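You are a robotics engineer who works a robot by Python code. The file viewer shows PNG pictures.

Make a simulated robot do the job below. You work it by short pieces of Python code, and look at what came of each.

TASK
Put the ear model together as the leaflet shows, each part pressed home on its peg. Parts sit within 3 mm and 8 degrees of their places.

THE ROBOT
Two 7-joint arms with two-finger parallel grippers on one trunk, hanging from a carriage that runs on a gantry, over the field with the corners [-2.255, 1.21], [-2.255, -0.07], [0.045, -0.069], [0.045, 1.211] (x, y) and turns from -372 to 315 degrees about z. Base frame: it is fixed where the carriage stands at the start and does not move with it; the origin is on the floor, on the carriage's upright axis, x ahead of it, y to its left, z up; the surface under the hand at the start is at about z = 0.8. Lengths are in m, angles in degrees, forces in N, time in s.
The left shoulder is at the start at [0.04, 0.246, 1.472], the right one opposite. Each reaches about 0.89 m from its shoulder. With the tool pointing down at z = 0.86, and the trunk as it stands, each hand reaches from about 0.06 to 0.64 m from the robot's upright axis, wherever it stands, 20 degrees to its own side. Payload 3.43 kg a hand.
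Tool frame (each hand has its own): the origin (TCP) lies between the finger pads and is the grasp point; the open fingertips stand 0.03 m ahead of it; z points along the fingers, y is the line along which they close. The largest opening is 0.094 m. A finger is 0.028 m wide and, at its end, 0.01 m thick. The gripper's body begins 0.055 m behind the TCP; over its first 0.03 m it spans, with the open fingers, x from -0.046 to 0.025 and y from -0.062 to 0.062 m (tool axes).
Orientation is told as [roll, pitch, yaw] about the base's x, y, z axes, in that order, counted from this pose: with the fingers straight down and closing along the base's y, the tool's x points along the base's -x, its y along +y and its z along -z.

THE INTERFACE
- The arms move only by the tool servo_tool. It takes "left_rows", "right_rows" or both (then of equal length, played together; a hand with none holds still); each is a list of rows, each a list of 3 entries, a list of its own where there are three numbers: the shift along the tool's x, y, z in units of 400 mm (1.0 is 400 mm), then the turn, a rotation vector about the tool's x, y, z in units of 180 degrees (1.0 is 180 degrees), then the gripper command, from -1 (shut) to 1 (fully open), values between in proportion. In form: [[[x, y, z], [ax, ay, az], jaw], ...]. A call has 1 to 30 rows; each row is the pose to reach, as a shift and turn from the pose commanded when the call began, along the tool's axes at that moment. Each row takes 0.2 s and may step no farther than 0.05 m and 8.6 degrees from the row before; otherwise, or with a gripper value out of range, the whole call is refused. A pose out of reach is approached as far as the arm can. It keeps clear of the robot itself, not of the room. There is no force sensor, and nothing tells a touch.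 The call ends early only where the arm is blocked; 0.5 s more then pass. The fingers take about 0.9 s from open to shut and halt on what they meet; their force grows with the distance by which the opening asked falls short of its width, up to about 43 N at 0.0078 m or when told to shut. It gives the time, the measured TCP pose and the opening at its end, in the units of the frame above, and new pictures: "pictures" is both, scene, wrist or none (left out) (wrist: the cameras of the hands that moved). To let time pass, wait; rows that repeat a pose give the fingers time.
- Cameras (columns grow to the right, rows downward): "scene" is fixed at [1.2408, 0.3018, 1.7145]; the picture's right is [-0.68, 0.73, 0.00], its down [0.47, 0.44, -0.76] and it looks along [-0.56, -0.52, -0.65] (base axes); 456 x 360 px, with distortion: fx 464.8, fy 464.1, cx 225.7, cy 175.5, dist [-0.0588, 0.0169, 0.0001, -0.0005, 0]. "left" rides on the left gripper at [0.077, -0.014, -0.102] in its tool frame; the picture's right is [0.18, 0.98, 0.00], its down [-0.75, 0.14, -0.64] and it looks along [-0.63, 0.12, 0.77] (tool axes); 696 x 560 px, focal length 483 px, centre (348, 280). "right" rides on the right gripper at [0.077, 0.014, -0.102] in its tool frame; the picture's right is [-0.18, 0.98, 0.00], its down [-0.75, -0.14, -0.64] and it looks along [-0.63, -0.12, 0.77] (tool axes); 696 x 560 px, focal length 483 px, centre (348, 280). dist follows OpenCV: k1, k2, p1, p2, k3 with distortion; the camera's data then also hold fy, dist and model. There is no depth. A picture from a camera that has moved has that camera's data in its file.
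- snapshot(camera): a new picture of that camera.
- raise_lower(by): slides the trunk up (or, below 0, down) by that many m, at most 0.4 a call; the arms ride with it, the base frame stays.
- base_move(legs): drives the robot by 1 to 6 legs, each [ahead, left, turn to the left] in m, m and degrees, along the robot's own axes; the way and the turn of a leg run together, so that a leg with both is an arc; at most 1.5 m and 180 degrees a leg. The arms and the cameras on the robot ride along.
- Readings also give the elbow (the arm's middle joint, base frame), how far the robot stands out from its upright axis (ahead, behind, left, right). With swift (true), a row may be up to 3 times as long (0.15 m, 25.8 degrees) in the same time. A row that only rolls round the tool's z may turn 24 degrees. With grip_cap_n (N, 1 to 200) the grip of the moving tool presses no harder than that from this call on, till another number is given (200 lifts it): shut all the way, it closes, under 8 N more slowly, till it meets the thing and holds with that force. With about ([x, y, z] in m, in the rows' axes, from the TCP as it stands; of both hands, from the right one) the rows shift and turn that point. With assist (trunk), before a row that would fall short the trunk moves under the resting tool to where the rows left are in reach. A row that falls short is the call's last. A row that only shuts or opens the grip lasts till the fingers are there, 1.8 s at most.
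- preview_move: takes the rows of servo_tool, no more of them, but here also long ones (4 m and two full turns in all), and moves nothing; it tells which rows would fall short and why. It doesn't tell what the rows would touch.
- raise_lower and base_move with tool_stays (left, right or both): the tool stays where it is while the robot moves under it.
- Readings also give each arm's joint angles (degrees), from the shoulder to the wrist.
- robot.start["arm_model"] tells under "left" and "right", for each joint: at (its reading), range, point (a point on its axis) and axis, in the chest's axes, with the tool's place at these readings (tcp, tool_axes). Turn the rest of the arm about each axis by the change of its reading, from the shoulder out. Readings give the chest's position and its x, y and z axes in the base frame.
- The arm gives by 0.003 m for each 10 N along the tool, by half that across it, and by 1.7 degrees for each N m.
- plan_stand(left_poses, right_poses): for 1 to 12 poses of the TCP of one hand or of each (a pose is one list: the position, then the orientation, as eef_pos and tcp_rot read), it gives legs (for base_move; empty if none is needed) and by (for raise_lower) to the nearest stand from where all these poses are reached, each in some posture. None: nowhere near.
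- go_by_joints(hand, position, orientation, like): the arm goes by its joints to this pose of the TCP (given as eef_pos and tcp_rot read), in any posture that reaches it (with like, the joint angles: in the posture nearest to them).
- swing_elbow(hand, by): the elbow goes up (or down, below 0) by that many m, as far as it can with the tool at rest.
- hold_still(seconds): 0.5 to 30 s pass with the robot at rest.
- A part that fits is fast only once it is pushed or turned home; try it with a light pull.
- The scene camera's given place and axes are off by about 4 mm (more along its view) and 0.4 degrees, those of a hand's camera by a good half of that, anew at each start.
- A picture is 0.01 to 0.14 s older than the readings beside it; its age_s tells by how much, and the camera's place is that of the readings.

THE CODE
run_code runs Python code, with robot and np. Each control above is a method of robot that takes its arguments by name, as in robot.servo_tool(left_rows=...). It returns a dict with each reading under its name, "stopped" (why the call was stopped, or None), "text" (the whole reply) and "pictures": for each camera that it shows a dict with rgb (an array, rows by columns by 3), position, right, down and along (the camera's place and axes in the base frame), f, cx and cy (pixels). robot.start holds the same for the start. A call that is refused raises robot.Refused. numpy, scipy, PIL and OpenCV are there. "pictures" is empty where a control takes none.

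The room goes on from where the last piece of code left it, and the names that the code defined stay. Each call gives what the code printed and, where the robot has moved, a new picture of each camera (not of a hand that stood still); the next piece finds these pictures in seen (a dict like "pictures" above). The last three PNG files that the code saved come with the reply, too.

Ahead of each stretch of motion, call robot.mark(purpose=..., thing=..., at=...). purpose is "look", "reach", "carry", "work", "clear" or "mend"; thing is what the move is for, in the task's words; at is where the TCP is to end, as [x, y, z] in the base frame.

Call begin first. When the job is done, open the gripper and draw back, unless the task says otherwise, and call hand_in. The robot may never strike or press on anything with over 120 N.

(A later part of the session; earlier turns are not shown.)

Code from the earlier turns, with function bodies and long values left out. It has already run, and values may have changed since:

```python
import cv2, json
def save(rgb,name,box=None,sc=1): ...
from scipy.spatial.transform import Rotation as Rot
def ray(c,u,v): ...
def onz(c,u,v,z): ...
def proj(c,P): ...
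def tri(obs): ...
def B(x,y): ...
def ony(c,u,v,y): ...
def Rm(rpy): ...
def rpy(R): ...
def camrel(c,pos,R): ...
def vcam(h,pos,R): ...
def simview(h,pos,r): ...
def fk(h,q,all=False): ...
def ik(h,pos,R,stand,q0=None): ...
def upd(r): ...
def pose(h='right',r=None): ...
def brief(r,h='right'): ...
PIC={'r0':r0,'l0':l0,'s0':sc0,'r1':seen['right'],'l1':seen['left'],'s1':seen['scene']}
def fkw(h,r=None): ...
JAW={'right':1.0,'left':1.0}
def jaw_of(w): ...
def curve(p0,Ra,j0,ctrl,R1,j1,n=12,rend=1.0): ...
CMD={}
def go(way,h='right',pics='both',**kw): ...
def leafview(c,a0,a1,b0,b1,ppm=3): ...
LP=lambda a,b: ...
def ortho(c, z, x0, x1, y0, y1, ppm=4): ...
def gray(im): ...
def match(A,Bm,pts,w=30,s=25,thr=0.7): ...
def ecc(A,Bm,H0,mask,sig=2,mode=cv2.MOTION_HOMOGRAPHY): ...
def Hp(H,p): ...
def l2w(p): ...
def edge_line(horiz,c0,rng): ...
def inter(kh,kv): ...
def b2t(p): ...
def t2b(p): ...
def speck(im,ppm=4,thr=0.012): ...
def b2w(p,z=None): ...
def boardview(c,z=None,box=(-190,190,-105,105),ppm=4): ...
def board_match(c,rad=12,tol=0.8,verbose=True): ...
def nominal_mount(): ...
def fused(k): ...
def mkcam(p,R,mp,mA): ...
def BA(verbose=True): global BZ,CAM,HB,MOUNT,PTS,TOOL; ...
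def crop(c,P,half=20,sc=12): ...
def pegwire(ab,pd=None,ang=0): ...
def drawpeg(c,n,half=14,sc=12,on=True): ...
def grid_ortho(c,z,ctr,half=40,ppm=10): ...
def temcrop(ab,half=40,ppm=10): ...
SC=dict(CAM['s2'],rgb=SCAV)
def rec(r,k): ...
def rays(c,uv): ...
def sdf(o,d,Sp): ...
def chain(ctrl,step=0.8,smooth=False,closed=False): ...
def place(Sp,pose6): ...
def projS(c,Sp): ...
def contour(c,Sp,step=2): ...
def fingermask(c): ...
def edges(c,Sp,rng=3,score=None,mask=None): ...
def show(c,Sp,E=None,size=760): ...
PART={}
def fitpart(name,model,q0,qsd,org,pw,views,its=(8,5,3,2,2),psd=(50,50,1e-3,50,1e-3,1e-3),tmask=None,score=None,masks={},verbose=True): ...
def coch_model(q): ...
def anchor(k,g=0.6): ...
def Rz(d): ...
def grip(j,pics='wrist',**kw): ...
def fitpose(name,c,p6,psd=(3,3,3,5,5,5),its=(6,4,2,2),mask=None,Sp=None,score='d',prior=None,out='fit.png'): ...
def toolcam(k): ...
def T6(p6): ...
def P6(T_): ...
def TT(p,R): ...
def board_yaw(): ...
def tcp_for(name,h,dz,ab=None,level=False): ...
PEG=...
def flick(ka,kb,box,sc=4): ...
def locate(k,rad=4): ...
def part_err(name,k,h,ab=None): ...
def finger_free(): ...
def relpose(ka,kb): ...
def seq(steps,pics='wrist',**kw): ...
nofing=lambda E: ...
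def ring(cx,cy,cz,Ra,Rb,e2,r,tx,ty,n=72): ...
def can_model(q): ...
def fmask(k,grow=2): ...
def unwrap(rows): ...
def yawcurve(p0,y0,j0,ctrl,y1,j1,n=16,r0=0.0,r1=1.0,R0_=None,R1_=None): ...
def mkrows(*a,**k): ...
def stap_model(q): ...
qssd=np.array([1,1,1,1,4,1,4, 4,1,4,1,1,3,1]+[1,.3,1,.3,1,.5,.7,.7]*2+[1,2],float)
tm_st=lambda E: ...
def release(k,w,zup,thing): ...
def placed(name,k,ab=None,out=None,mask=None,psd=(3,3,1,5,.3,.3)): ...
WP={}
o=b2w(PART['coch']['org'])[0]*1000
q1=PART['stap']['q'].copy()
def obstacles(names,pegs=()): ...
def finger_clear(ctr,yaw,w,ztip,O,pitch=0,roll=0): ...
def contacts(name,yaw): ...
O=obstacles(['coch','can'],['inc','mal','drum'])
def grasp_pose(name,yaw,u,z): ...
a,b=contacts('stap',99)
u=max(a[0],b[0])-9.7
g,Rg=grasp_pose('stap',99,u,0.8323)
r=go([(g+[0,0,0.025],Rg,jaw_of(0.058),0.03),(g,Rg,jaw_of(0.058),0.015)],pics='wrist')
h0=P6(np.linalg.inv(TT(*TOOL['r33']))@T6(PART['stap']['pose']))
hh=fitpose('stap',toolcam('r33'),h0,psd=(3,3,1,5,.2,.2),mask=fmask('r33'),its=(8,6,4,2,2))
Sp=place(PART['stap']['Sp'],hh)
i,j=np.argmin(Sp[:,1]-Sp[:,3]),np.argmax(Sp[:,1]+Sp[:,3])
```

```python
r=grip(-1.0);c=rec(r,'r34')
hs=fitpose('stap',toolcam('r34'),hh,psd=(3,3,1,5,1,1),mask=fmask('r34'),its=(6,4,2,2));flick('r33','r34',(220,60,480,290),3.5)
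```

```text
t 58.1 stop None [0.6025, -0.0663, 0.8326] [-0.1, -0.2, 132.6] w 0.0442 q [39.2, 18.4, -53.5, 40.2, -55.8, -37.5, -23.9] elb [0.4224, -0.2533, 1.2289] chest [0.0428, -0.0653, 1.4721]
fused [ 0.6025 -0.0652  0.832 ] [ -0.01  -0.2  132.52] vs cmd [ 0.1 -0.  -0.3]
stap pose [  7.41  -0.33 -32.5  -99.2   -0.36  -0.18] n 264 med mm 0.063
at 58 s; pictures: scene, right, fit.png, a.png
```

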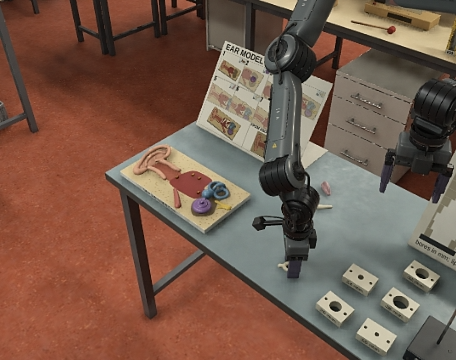

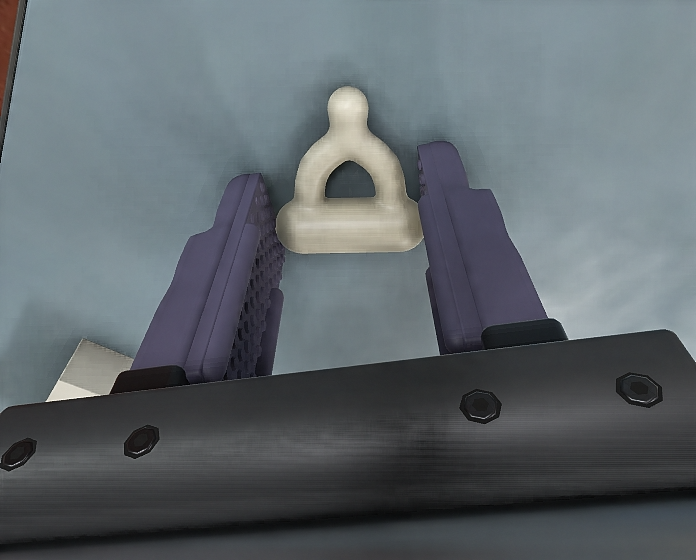

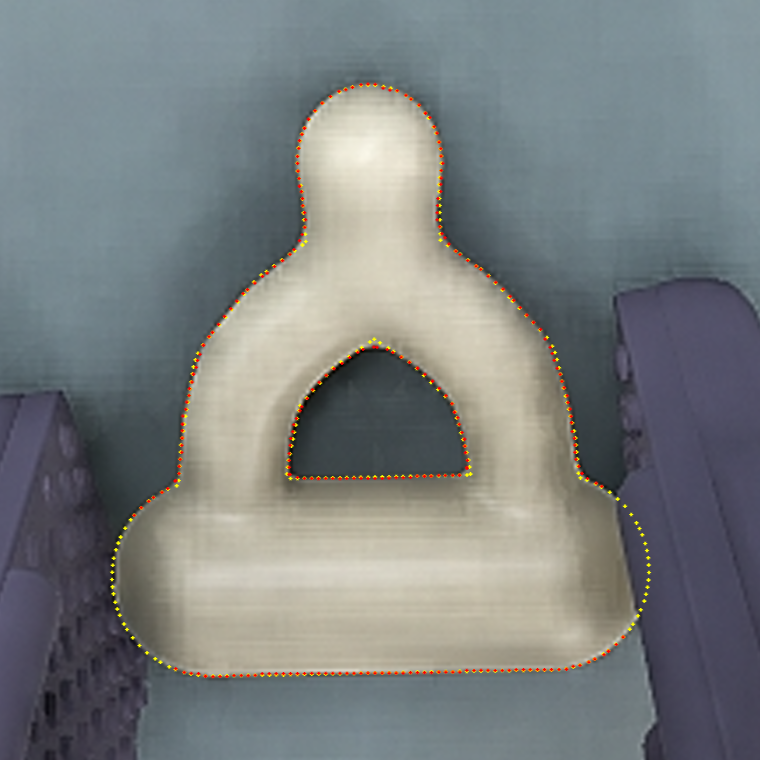

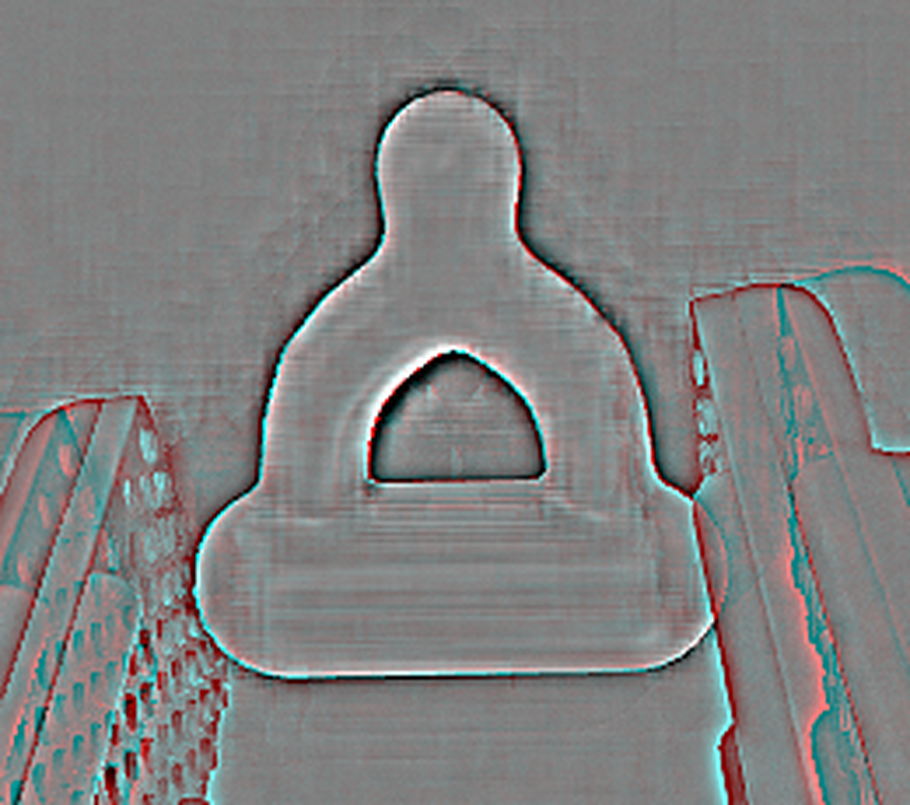

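```python
hst=np.array([7.4,-0.33,-32.4,-99.2,0,0]);abs_=PART['stap']['org']+[0.35,0.35]
tp,Rt=tcp_for('stap',hst,33,abs_);print(tp,rpy(Rt))
robot.mark(purpose='carry',thing='stapes',at=[float(tp[0]),float(tp[1]),0.852])
p,R=CMD['right'];a=p+[0,0,0.025];b=tp+[0,0,0.03]
way=[(a,R,-1.0,0.025)]+yawcurve(a,rpy(R)[2],-1,[a+[0,0,0.07],b+[0,0,0.04],b],rpy(Rt)[2],-1)+[(tp,Rt,-1.0,0.015)]
r=go(way)
c=rec(r,'r35');locate('r35')
hh=fitpose('stap',toolcam('r35'),hst,psd=(3,3,1,5,1,2),mask=fmask('r35'),its=(5,3,2,2),score=(0.3,0.4,0.4));part_err('stap','r35',hst,abs_);flick('r34','r35',(220,60,480,290),3.5)
```

```text
[ 0.5814 -0.4197  0.8654] [ 0.      0.     99.6369]
t 61.3 stop None [0.5808, -0.4181, 0.8637] [-0.1, 0.0, 99.5] w 0.0442 q [8.2, 57.0, -30.9, 66.0, -57.7, -21.7, -3.4] elb [0.3498, -0.5002, 1.2783] chest [0.042, -0.066, 1.4724]
rows 14 err mm [-0.6  1.6 -1.7]
fused [ 0.5807 -0.4183  0.865 ] [-0.02  0.02 99.47] vs cmd [-0.7  1.4 -0.4]
speckles 31 of 34 shift [-0.5 -0.2] rms 0.24
located [ 0.5807 -0.4178  0.8648] [-0.03  0.   99.43] corr [ 0.03  0.46 -0.21  0.02 -0.01 -0.04] vs cmd [-0.67  1.9  -0.62]
stap pose [  6.96  -0.35 -31.97 -99.39  -1.22  -0.74] n 263 med mm 0.064
stap off place: dx -0.62 dy 1.90 dz(above table rest) 32.38 yaw -0.20 roll 0.00 pitch -0.03
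at 61 s; pictures: scene, right, fit.png, a.png
```

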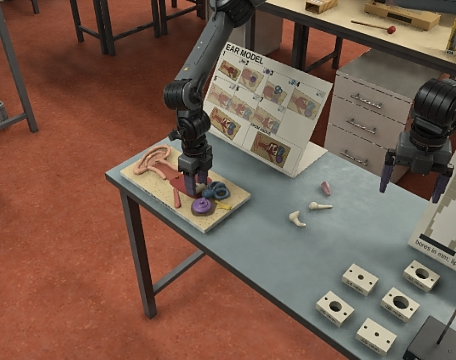

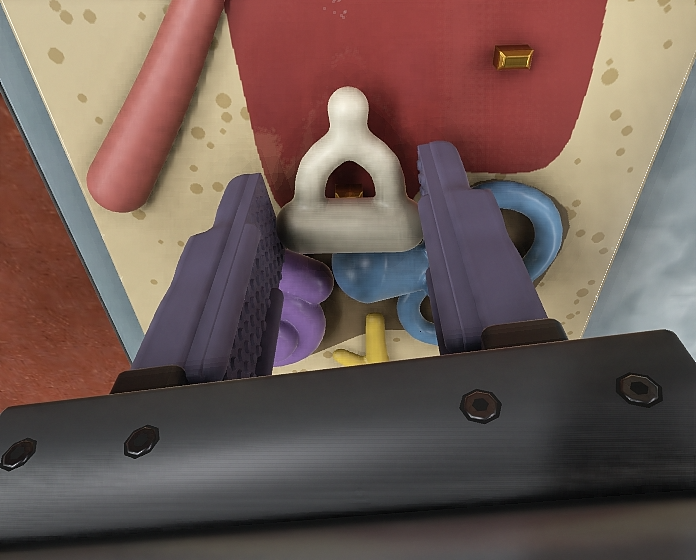

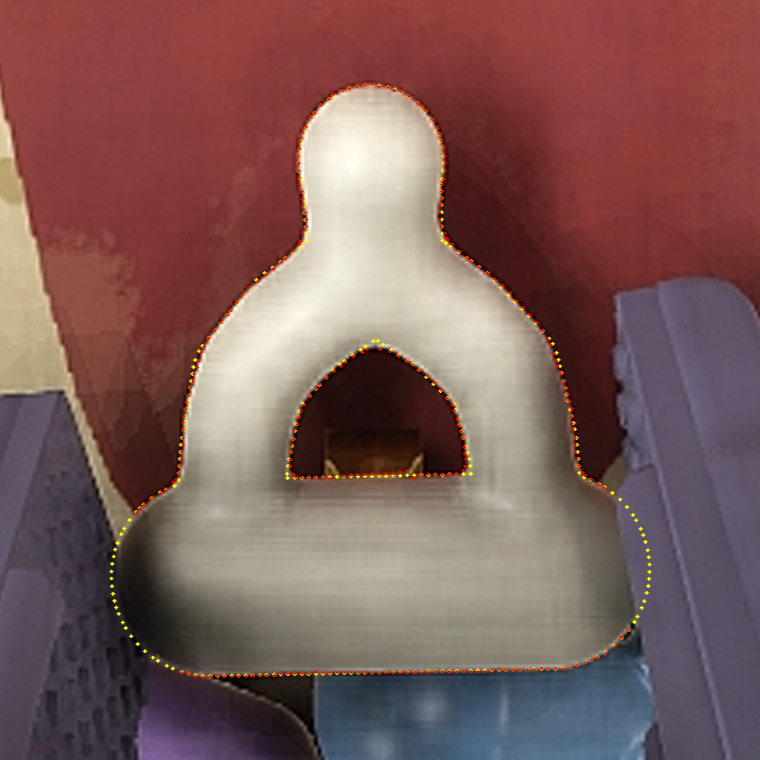

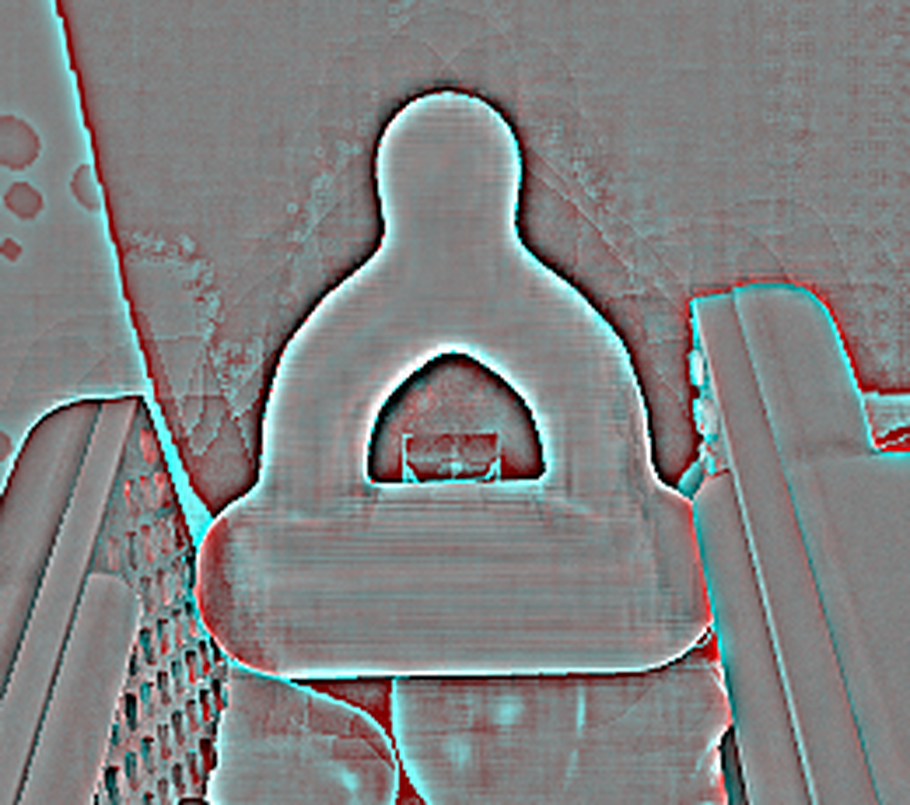

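```python
PD=[2.45,4.45,6.2,1.25]
PEG['stap']=np.array([67.8,4.4]);PEG['can']=np.array([93.55,-3.45]);PEG['coch']=np.array([118.4,38.55])
ims=[drawpeg(CAM['r35'],'stap',half=26,sc=9),drawpeg(CAM['r35'],'inc',half=26,sc=9),drawpeg(CAM['r29'],'inc',half=26,sc=9),drawpeg(CAM['r10'],'stap',half=26,sc=9),drawpeg(CAM['r10'],'can',half=26,sc=9),drawpeg(CAM['r31'],'mal',half=26,sc=9)]
save(np.vstack([np.hstack(ims[:3]),np.hstack(ims[3:])]),'a.png')
```

```text
at 61 s; pictures: a.png
```

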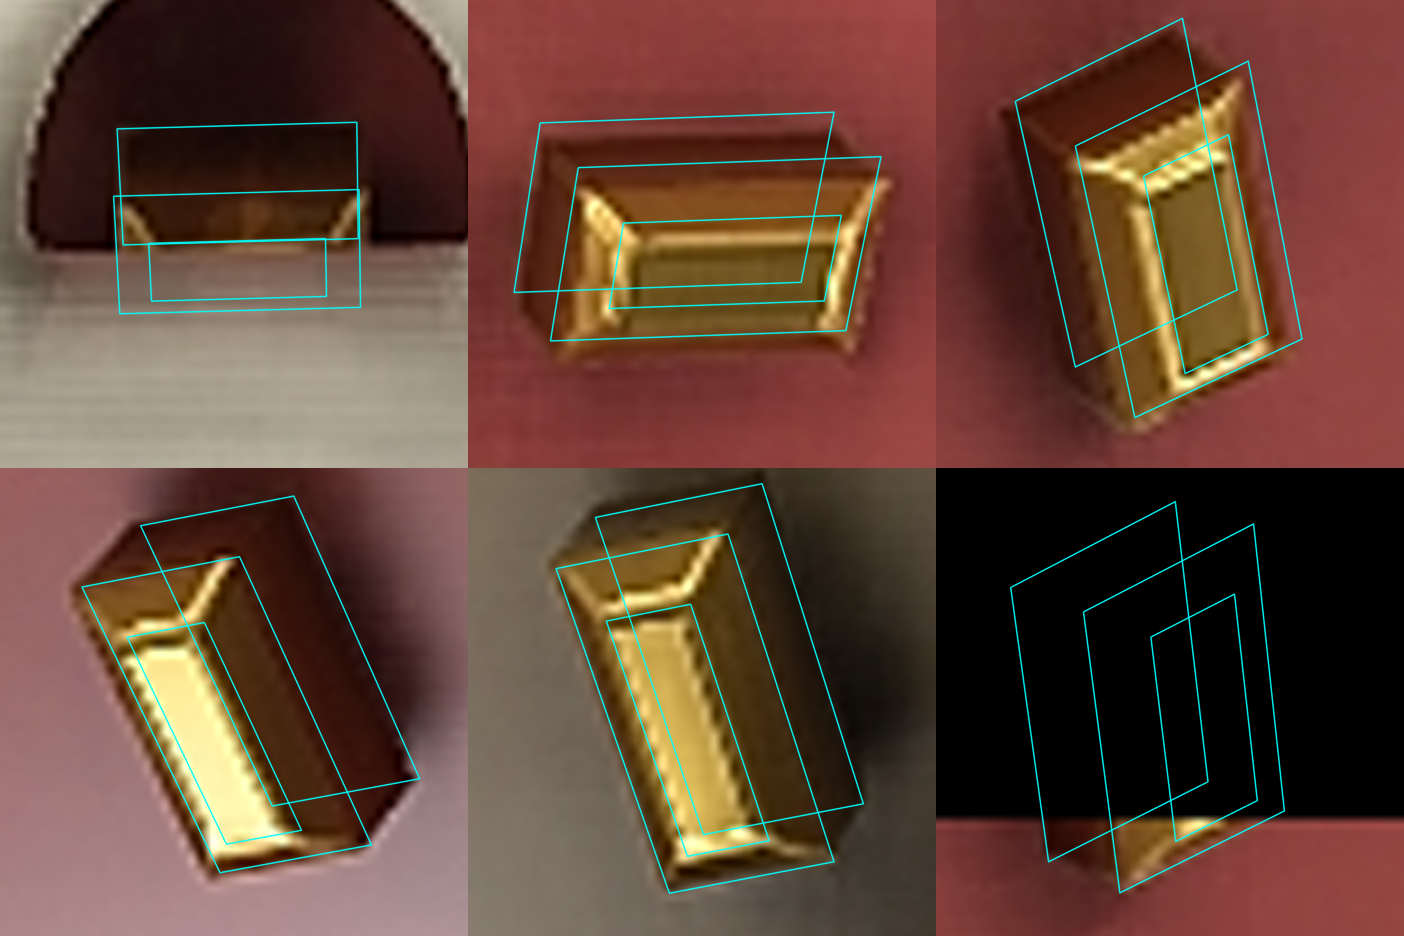

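```python
PEG['inc']=np.array([26.55,-41.95]);abs_=np.array([68.2,4.55])
anchor('r35',0.9)
hst=np.array([7.25,-0.33,-32.2,-99.25,0,0])
robot.mark(purpose='work',thing='stapes',at=[float(tp[0]),float(tp[1]),0.852])
t1,Rt=tcp_for('stap',hst,29,abs_);t2,_=tcp_for('stap',hst,23,abs_)
r=go([(t1,Rt,-1.0,0.003),(t2,Rt,-1.0,0.003)],pics='wrist',ease=False)
c=rec(r,'r36');locate('r36')
part_err('stap','r36',hst,abs_);flick('r35','r36',(220,60,580,330),3)
```

```text
t 62.3 stop None [0.5809, -0.4213, 0.8546] [0.0, 0.0, 100.1] w 0.0442 q [9.3, 55.8, -31.8, 63.1, -56.6, -21.3, -5.9] elb [0.3524, -0.4959, 1.2748] chest [0.0421, -0.0661, 1.4724]
rows 4 err mm [-0.4 -1.8 -0.6]
fused [ 0.5823 -0.421   0.8557] [ -0.03   0.02 100.01] vs cmd [ 1.  -1.5  0.5]
speckles 28 of 32 shift [-0.5  0.1] rms 0.16
located [ 0.5816 -0.4201  0.855 ] [-0.02 -0.01 99.97] corr [-0.63  0.91 -0.69  0.03  0.01 -0.03] vs cmd [ 0.37 -0.58 -0.19]
stap off place: dx 0.34 dy -0.58 dz(above table rest) 22.81 yaw 0.29 roll 0.01 pitch -0.02
at 62 s; pictures: scene, right, a.png
```

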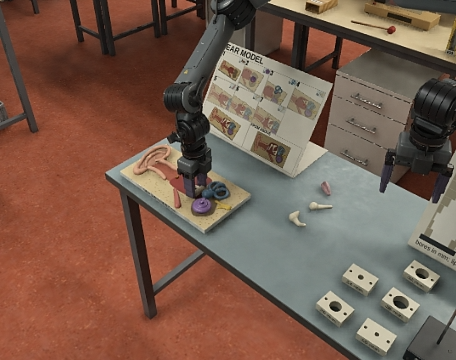

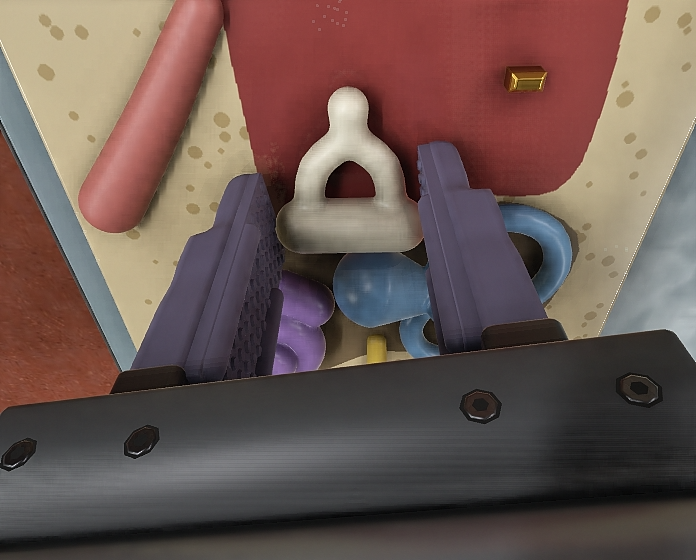

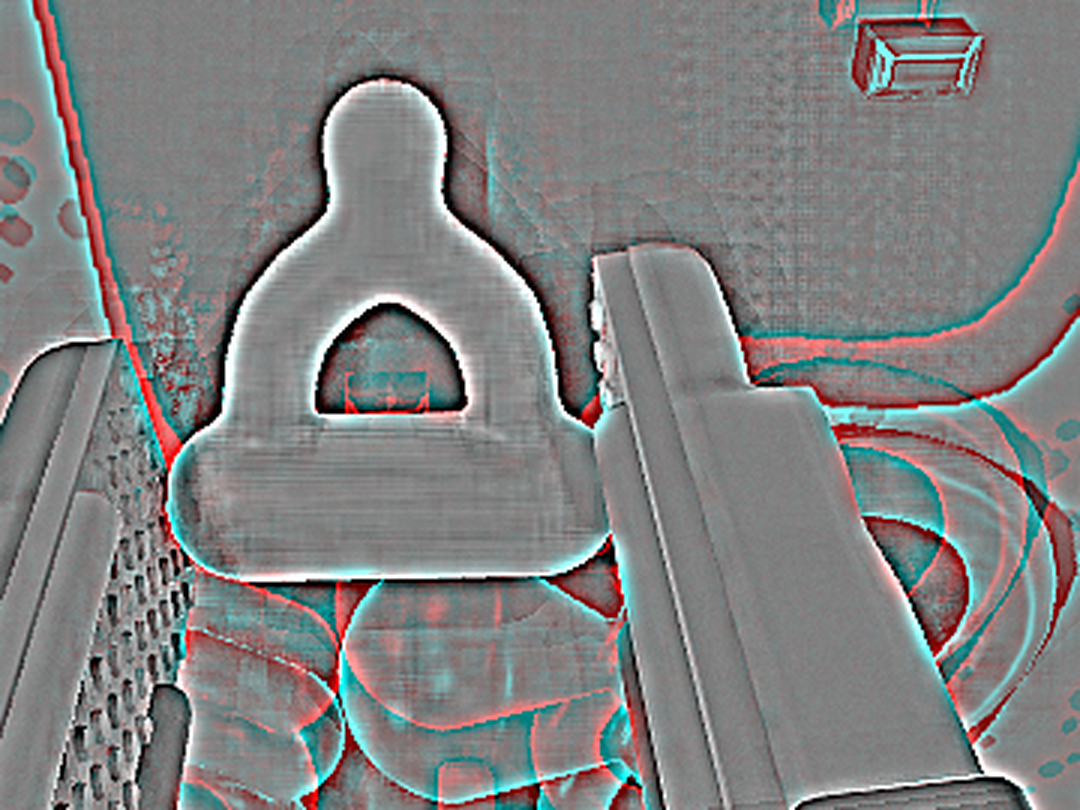

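```python
t2,_=tcp_for('stap',hst,15,abs_+[0.2,0])
r=go([(t2,Rt,-1.0,0.003)],pics='wrist',ease=False)
c=rec(r,'r37');locate('r37')
part_err('stap','r37',hst,abs_);flick('r36','r37',(220,60,580,330),2.5)
pd_=onz(SC,325.8,188.5,0.812);print(pd_)
save(np.hstack([grid_ortho(SC,0.812,pd_,35,7),grid_ortho(CAM['r2'],0.812,pd_,35,7),temcrop((-25.3,0),35,7)]),'b.png')
acc=[robot.snapshot(camera='scene')['pictures']['scene']['rgb'].astype(float) for i in range(6)]
save(np.hstack([crop(SC,pd_,16,20)[0],cv2.resize(leafview(PIC['r2'],25,185,0,90,6),None,fx=640/540,fy=640/540)[:640]]),'c.png')
```

```text
t 63.1 stop None [0.5822, -0.4201, 0.8525] [0.1, -0.3, 100.0] w 0.0442 q [9.5, 55.3, -32.0, 62.2, -56.4, -21.0, -6.5] elb [0.3532, -0.4918, 1.2725] chest [0.0421, -0.0664, 1.4728]
rows 3 err mm [ 0.9 -0.8  5.3]
fused [ 0.5815 -0.4206  0.8528] [ 0.11 -0.24 99.99] vs cmd [ 0.3 -1.3  5.6]
speckles 31 of 33 shift [-0.1  0.2] rms 0.23
located [ 0.5815 -0.4201  0.852 ] [  0.04  -0.24 100.02] corr [-0.02  0.52 -0.84  0.01 -0.07  0.03] vs cmd [ 0.27 -0.78  4.8 ]
stap off place: dx 0.18 dy -0.46 dz(above table rest) 19.83 yaw 0.33 roll 0.23 pitch 0.08
[ 0.3089 -0.16    0.812 ]
at 63 s; pictures: scene, a.png, b.png, c.png
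```

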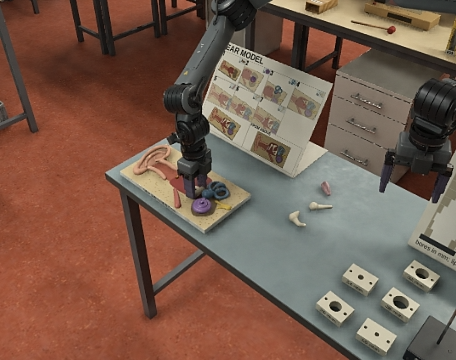

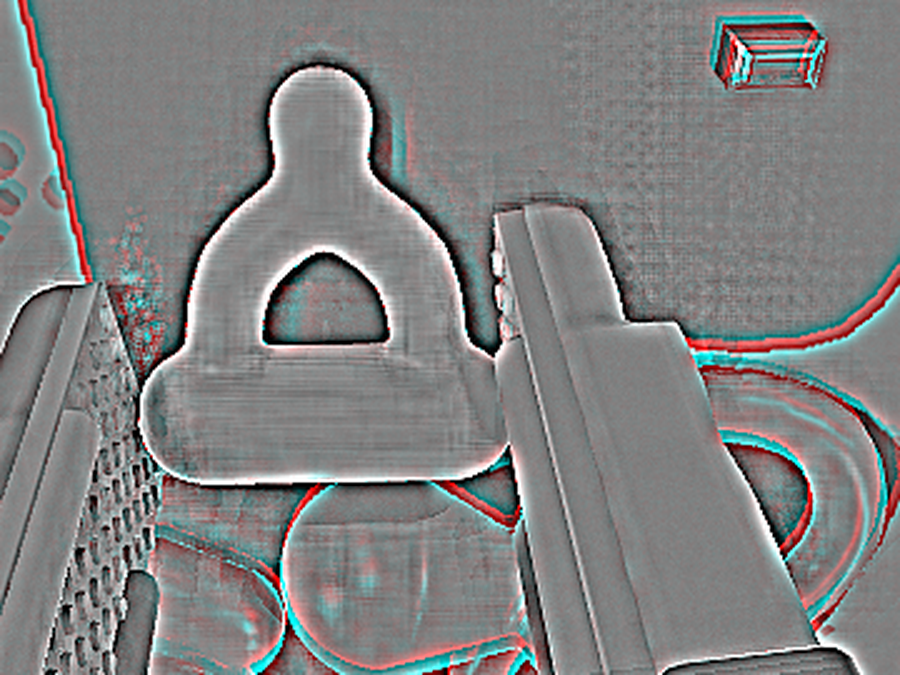

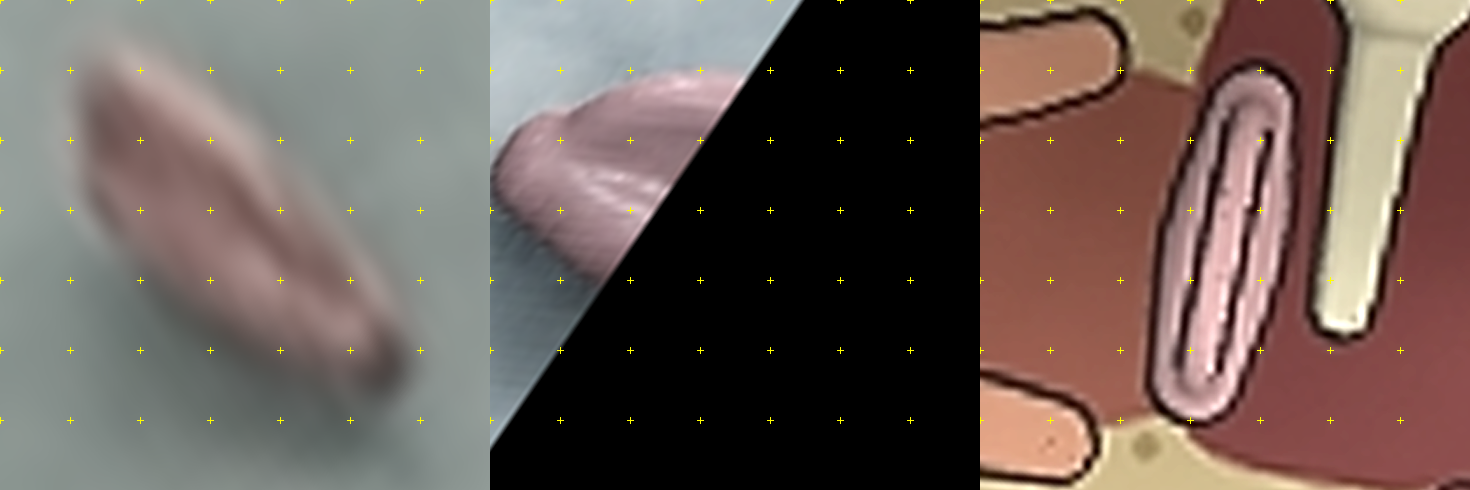

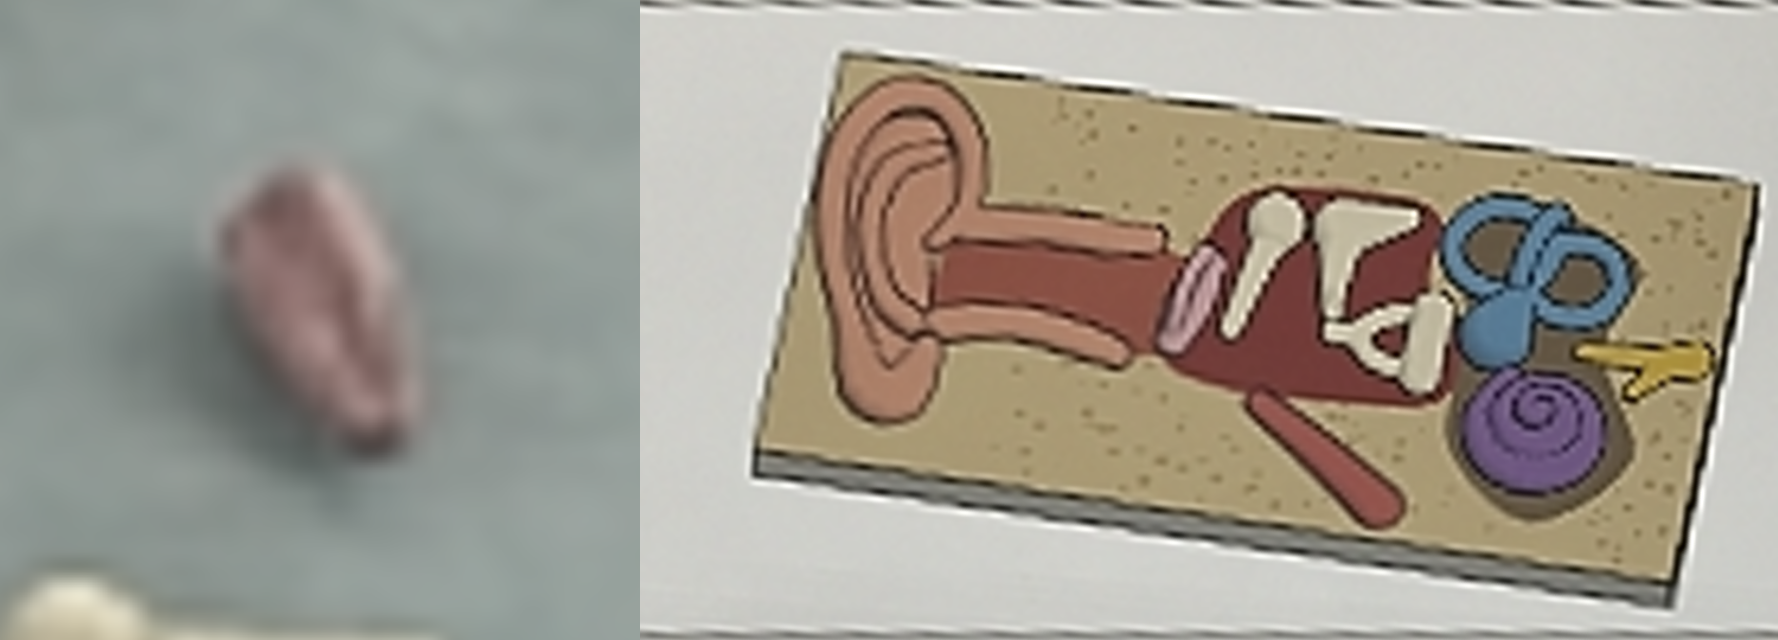

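```python
hov=np.array([0.307,-0.166,0.90]);Rh=Rm([0,0,57])
r=release('r37',0.0495,0.886,'stapes');c=rec(r,'r38');locate('r38');WP['stap']=placed('stap','r38')
print(placed('can','r38'))
up,R=CMD['right']
way=curve(up,R,JAW['right'],[up+[-0.02,0.02,0.04],hov+[0.06,-0.03,0.02],hov],Rh,jaw_of(0.036),n=10)
print(robot.preview_move(right_rows=mkrows(up,R,way,JAW['right']))['text'])
q,e,pts=ik('right',[0.307,-0.166,0.838],Rh,(0.043,-0.0655,24.8,1.472),np.array(r['right_joint angles']));print(q.round(0),pts.round(3))
```

```text
t 64.6 stop None [0.5829, -0.4195, 0.8865] [0.0, -0.2, 100.0] w 0.0495 q [7.2, 59.7, -29.6, 70.0, -60.0, -21.2, -0.9] elb [0.3479, -0.508, 1.2957] chest [0.0421, -0.0661, 1.4724]
rows 4 err mm [ 1.6 -0.2  0.5]
fused [ 0.5825 -0.4203  0.8868] [ 0.02 -0.09 99.97] vs cmd [ 1.2 -1.   0.8]
speckles 38 of 43 shift [ 0.3 -0.2] rms 0.15
located [ 0.5821 -0.4199  0.8862] [-0.01 -0.08 99.99] corr [-0.37  0.4  -0.63 -0.   -0.03  0.02] vs cmd [ 0.85 -0.58  0.16]
stap pose [ 580.5  -412.64  819.82    0.76   -0.06   -0.1 ] n 258 med mm 0.064
stap from the leaflet place [ 0.38  0.08 -0.38  0.33 -0.06 -0.1 ]
can pose [ 572.47 -386.9   820.41    0.57   -0.28   -0.11] n 214 med mm 0.122
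can from the leaflet place [ 0.4   0.27  0.21  0.13 -0.28 -0.11]
[ 572.4721 -386.8983  820.4136    0.5668   -0.28     -0.1117]
every row is in reach
[ -1.  43. -55. 103. -44. -57.  70.] [[ 0.152 -0.206  1.472]
 [ 0.183 -0.272  1.472]
 [ 0.211 -0.336  1.398]
 [ 0.284 -0.46   1.207]
 [ 0.347 -0.218  1.07 ]
 [ 0.307 -0.166  1.028]
 [ 0.307 -0.166  0.973]]
at 65 s; pictures: scene, right
```

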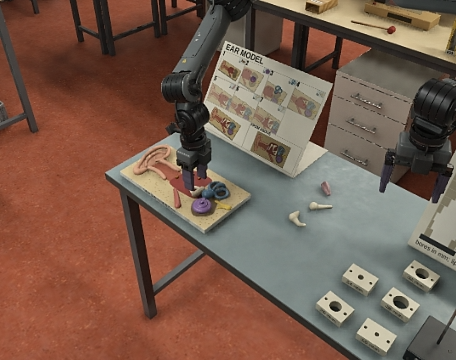

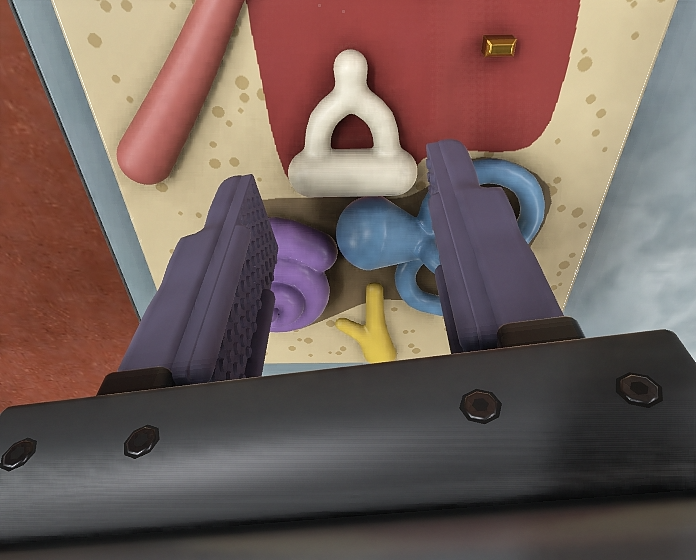

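```python
mid_=np.array([0.385,-0.21,0.915]);Rmid=Rm([0,0,66])
c=mkcam(mid_,Rmid,MOUNT['p'],MOUNT['A']);print(proj(c,[[0.307,-0.166,0.81],[0.385,-0.135,0.806],[0.465,-0.155,0.806]]))
robot.mark(purpose='reach',thing='eardrum',at=[0.307,-0.166,0.838])
r=go(curve(up,R,JAW['right'],[up+[-0.02,0.02,0.04],mid_+[0.05,-0.04,0.005],mid_],Rmid,jaw_of(0.036),n=10),pics='wrist')
c=rec(r,'r39')
r=go([(hov,Rh,jaw_of(0.036))])
c=rec(r,'r40')
save(PIC['r39']['rgb'],'a.png')
save(np.hstack([crop(CAM[k],[0.307,-0.166,0.812],80,5)[0] for k in('r39','r40')]),'b.png')
```

```text
[[562.9524  88.6724]
 [430.4069 224.8942]
 [284.6517 268.7139]]
t 67.1 stop None [0.3857, -0.212, 0.9152] [-0.1, -0.1, 66.3] w 0.0402 q [-6.3, 46.6, -29.7, 111.2, -72.8, -53.3, 70.8] elb [0.2835, -0.4871, 1.2267] chest [0.0423, -0.0654, 1.4734]
rows 9 err mm [ 0.7 -2.   0.2]
fused [ 0.3856 -0.2121  0.9153] [-0.11 -0.1  66.24] vs cmd [ 0.6 -2.1  0.3]
t 68.4 stop None [0.3069, -0.1683, 0.9009] [0.0, 0.0, 57.0] w 0.0363 q [-11.2, 39.0, -35.2, 113.9, -67.6, -64.9, 79.7] elb [0.2362, -0.4613, 1.1997] chest [0.0423, -0.0654, 1.4734]
rows 4 err mm [-0.1 -2.3  0.9]
fused [ 0.3073 -0.1677  0.9013] [-0.01 -0.03 57.02] vs cmd [ 0.3 -1.7  1.3]
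at 68 s; pictures: scene, right, a.png, b.png
```

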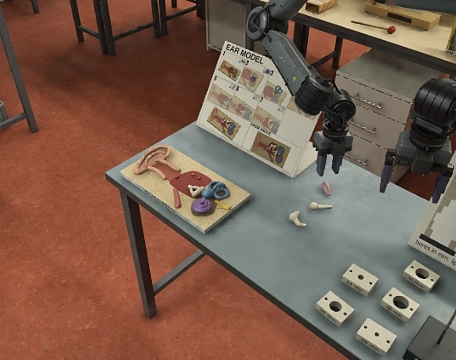

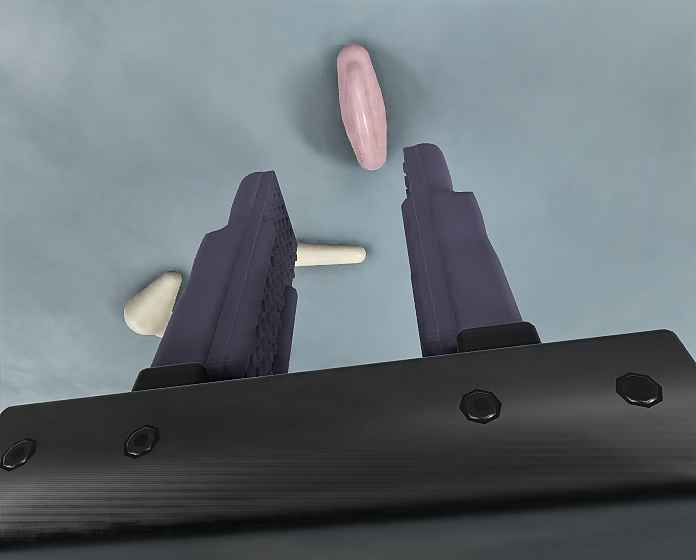

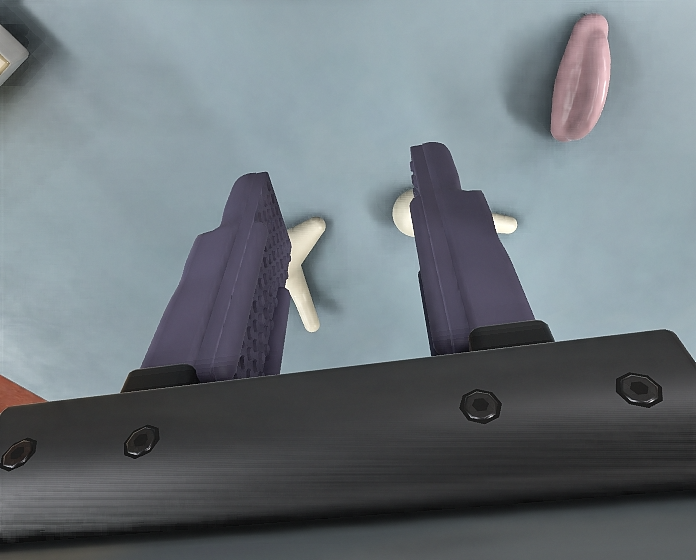

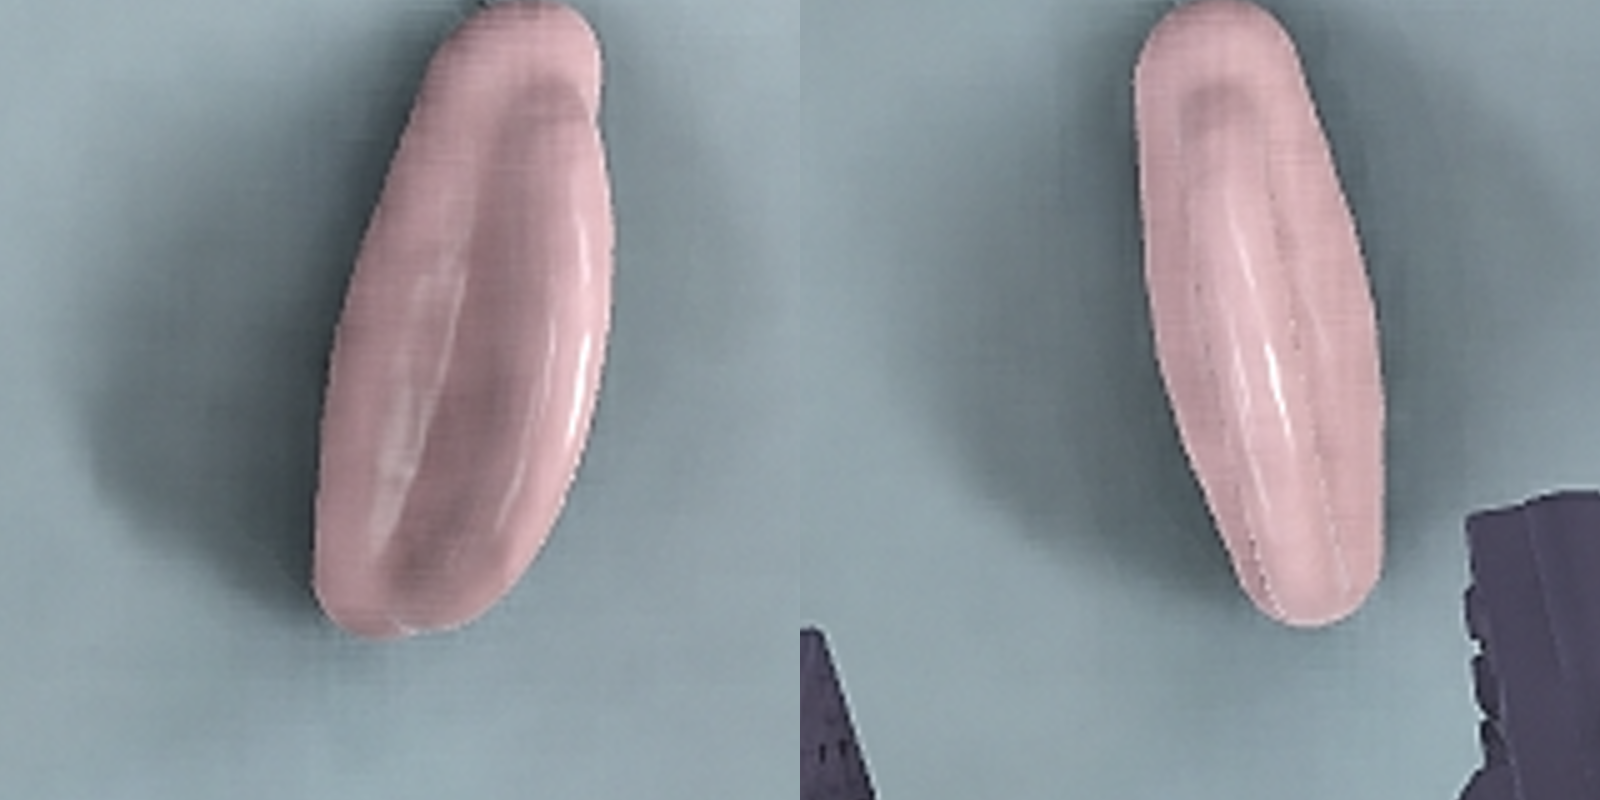

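```python
def drum_model(q):
    ox,oy,ang,L0,L1,z0,z1,r0_,r1_,r2_,r3_,r4_,ax,ay,az,Ra,Rv,ar,bend,lean=q
    base=chain([[-L0,0,z0,r0_],[-L0/2,bend*.75,(z0+3*z1)/4,r1_],[0,bend,z1,r2_],[L1/2,bend*.75,(z0+3*z1)/4,r3_],[L1,0,z0,r4_]],10)
    a=np.radians(np.linspace(0,180,50));A=[]
    for s_,rr in((1,ar),(.8,2.5),(.6,2.5),(.4,2.5)):
        h=Rv*np.sin(a)*s_;A.append(np.c_[ax+Ra*np.cos(a)*s_,ay+lean*h,az+h,np.full(len(a),rr)])
    return place(np.vstack([base]+A),np.array([ox,oy,0,ang,0,0]))
qd0=[0,0,-10,20,20,4,5,5.7,7.4,8,7.4,5.7,0,0,6,16.5,18,3.3,0,0];qdsd=[1,1,3,2,2,3,3,1,1,1,1,1,1,.5,4,2,6,.7,.5,.05]
P_=fitpart('drum',drum_model,qd0,qdsd,(-25.4,0),[308,-166.5,800,67,0,0],['r40','r39','r2','S'],its=(8,6,4,3,2,2),score=(1,-0.7,-0.3),masks={'r40':fmask('r40'),'r39':fmask('r39')})
```

```text
drum q [ -0.02  -0.03 -12.1   19.46  19.24   4.6    5.42   6.58   8.32   9.31
   8.28   6.71   0.04   0.45   7.48  18.37  16.39   3.51   0.     0.02] 
pose [ 301.43 -164.48  800.     70.47    0.     -0.  ] bias -0.09 {'r40': (139, 0.13), 'r39': (144, 0.15), 'r2': (61, 0.22), 'S': (32, 0.97), 'T': (223, 0.18), 'p': (27, 0.27)}
at 68 s; pictures: fit.png
```

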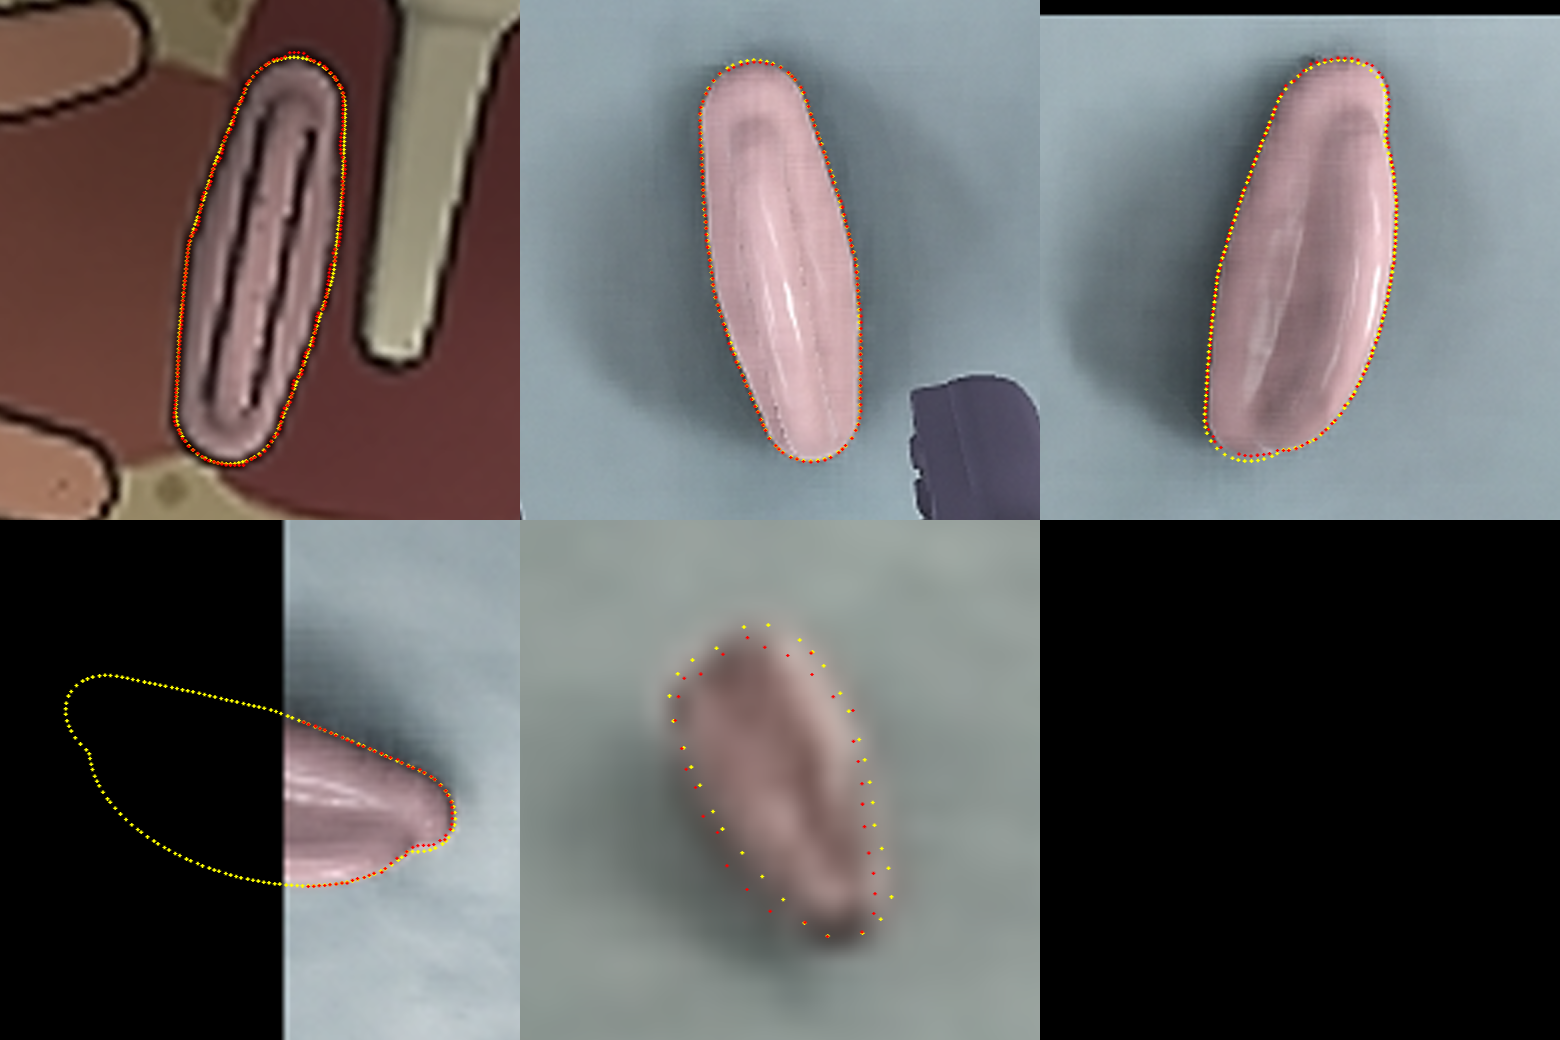

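```python
O=obstacles(['coch','can','stap'],['inc','mal'])
a,b=contacts('drum',-12.1);w=b[1]-a[1];u=(Rz(12.1)@[0,-25.4,0])[0];ctr=Rz(-12.1)@[u,(a[1]+b[1])/2,0]
print(a,b,w,finger_clear(ctr,-12.1,w,2.5,O),finger_clear(ctr,-12.1,w+5,2.5,O))
g,Rg=grasp_pose('drum',-12.1,u,0.832);print(g,rpy(Rg))
anchor('r40',0.8)
r=go([(g+[0,0,0.035],Rg,jaw_of(0.032),0.03),(g,Rg,jaw_of(0.032),0.018)],pics='wrist')
c=rec(r,'r41')
h0=P6(np.linalg.inv(TT(*TOOL['r41']))@T6(PART['drum']['pose']));print(h0)
hh=fitpose('drum',toolcam('r41'),h0,psd=(3,3,.5,5,.2,.2),mask=fmask('r41'),its=(8,6,4,2,2))
```

```text
[  5.3094 -34.1774   5.4241] [  5.3094 -15.5534   5.4241] 18.624041872111306 {'wall1': 4.4} {'wall1': 3.2}
[ 0.3015 -0.1645  0.832 ] [ 0.      0.     58.3746]
t 69.8 stop None [0.3, -0.1644, 0.8311] [0.0, 0.1, 58.4] w 0.0324 q [-7.9, 40.0, -47.9, 102.4, -40.2, -59.6, 59.7] elb [0.2507, -0.4599, 1.1971] chest [0.0422, -0.0654, 1.4734]
rows 5 err mm [-1.5  0.1 -0.9]
fused [ 0.3002 -0.1647  0.8311] [ 0.02  0.11 58.35] vs cmd [-1.2 -0.2 -0.9]
[  0.8398  -0.9214 -31.0692  12.1215  -0.0468  -0.1072]
drum pose [  0.69   0.4  -32.4   12.28  -0.01  -0.06] n 166 med mm 0.083
at 70 s; pictures: scene, right, fit.png
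```

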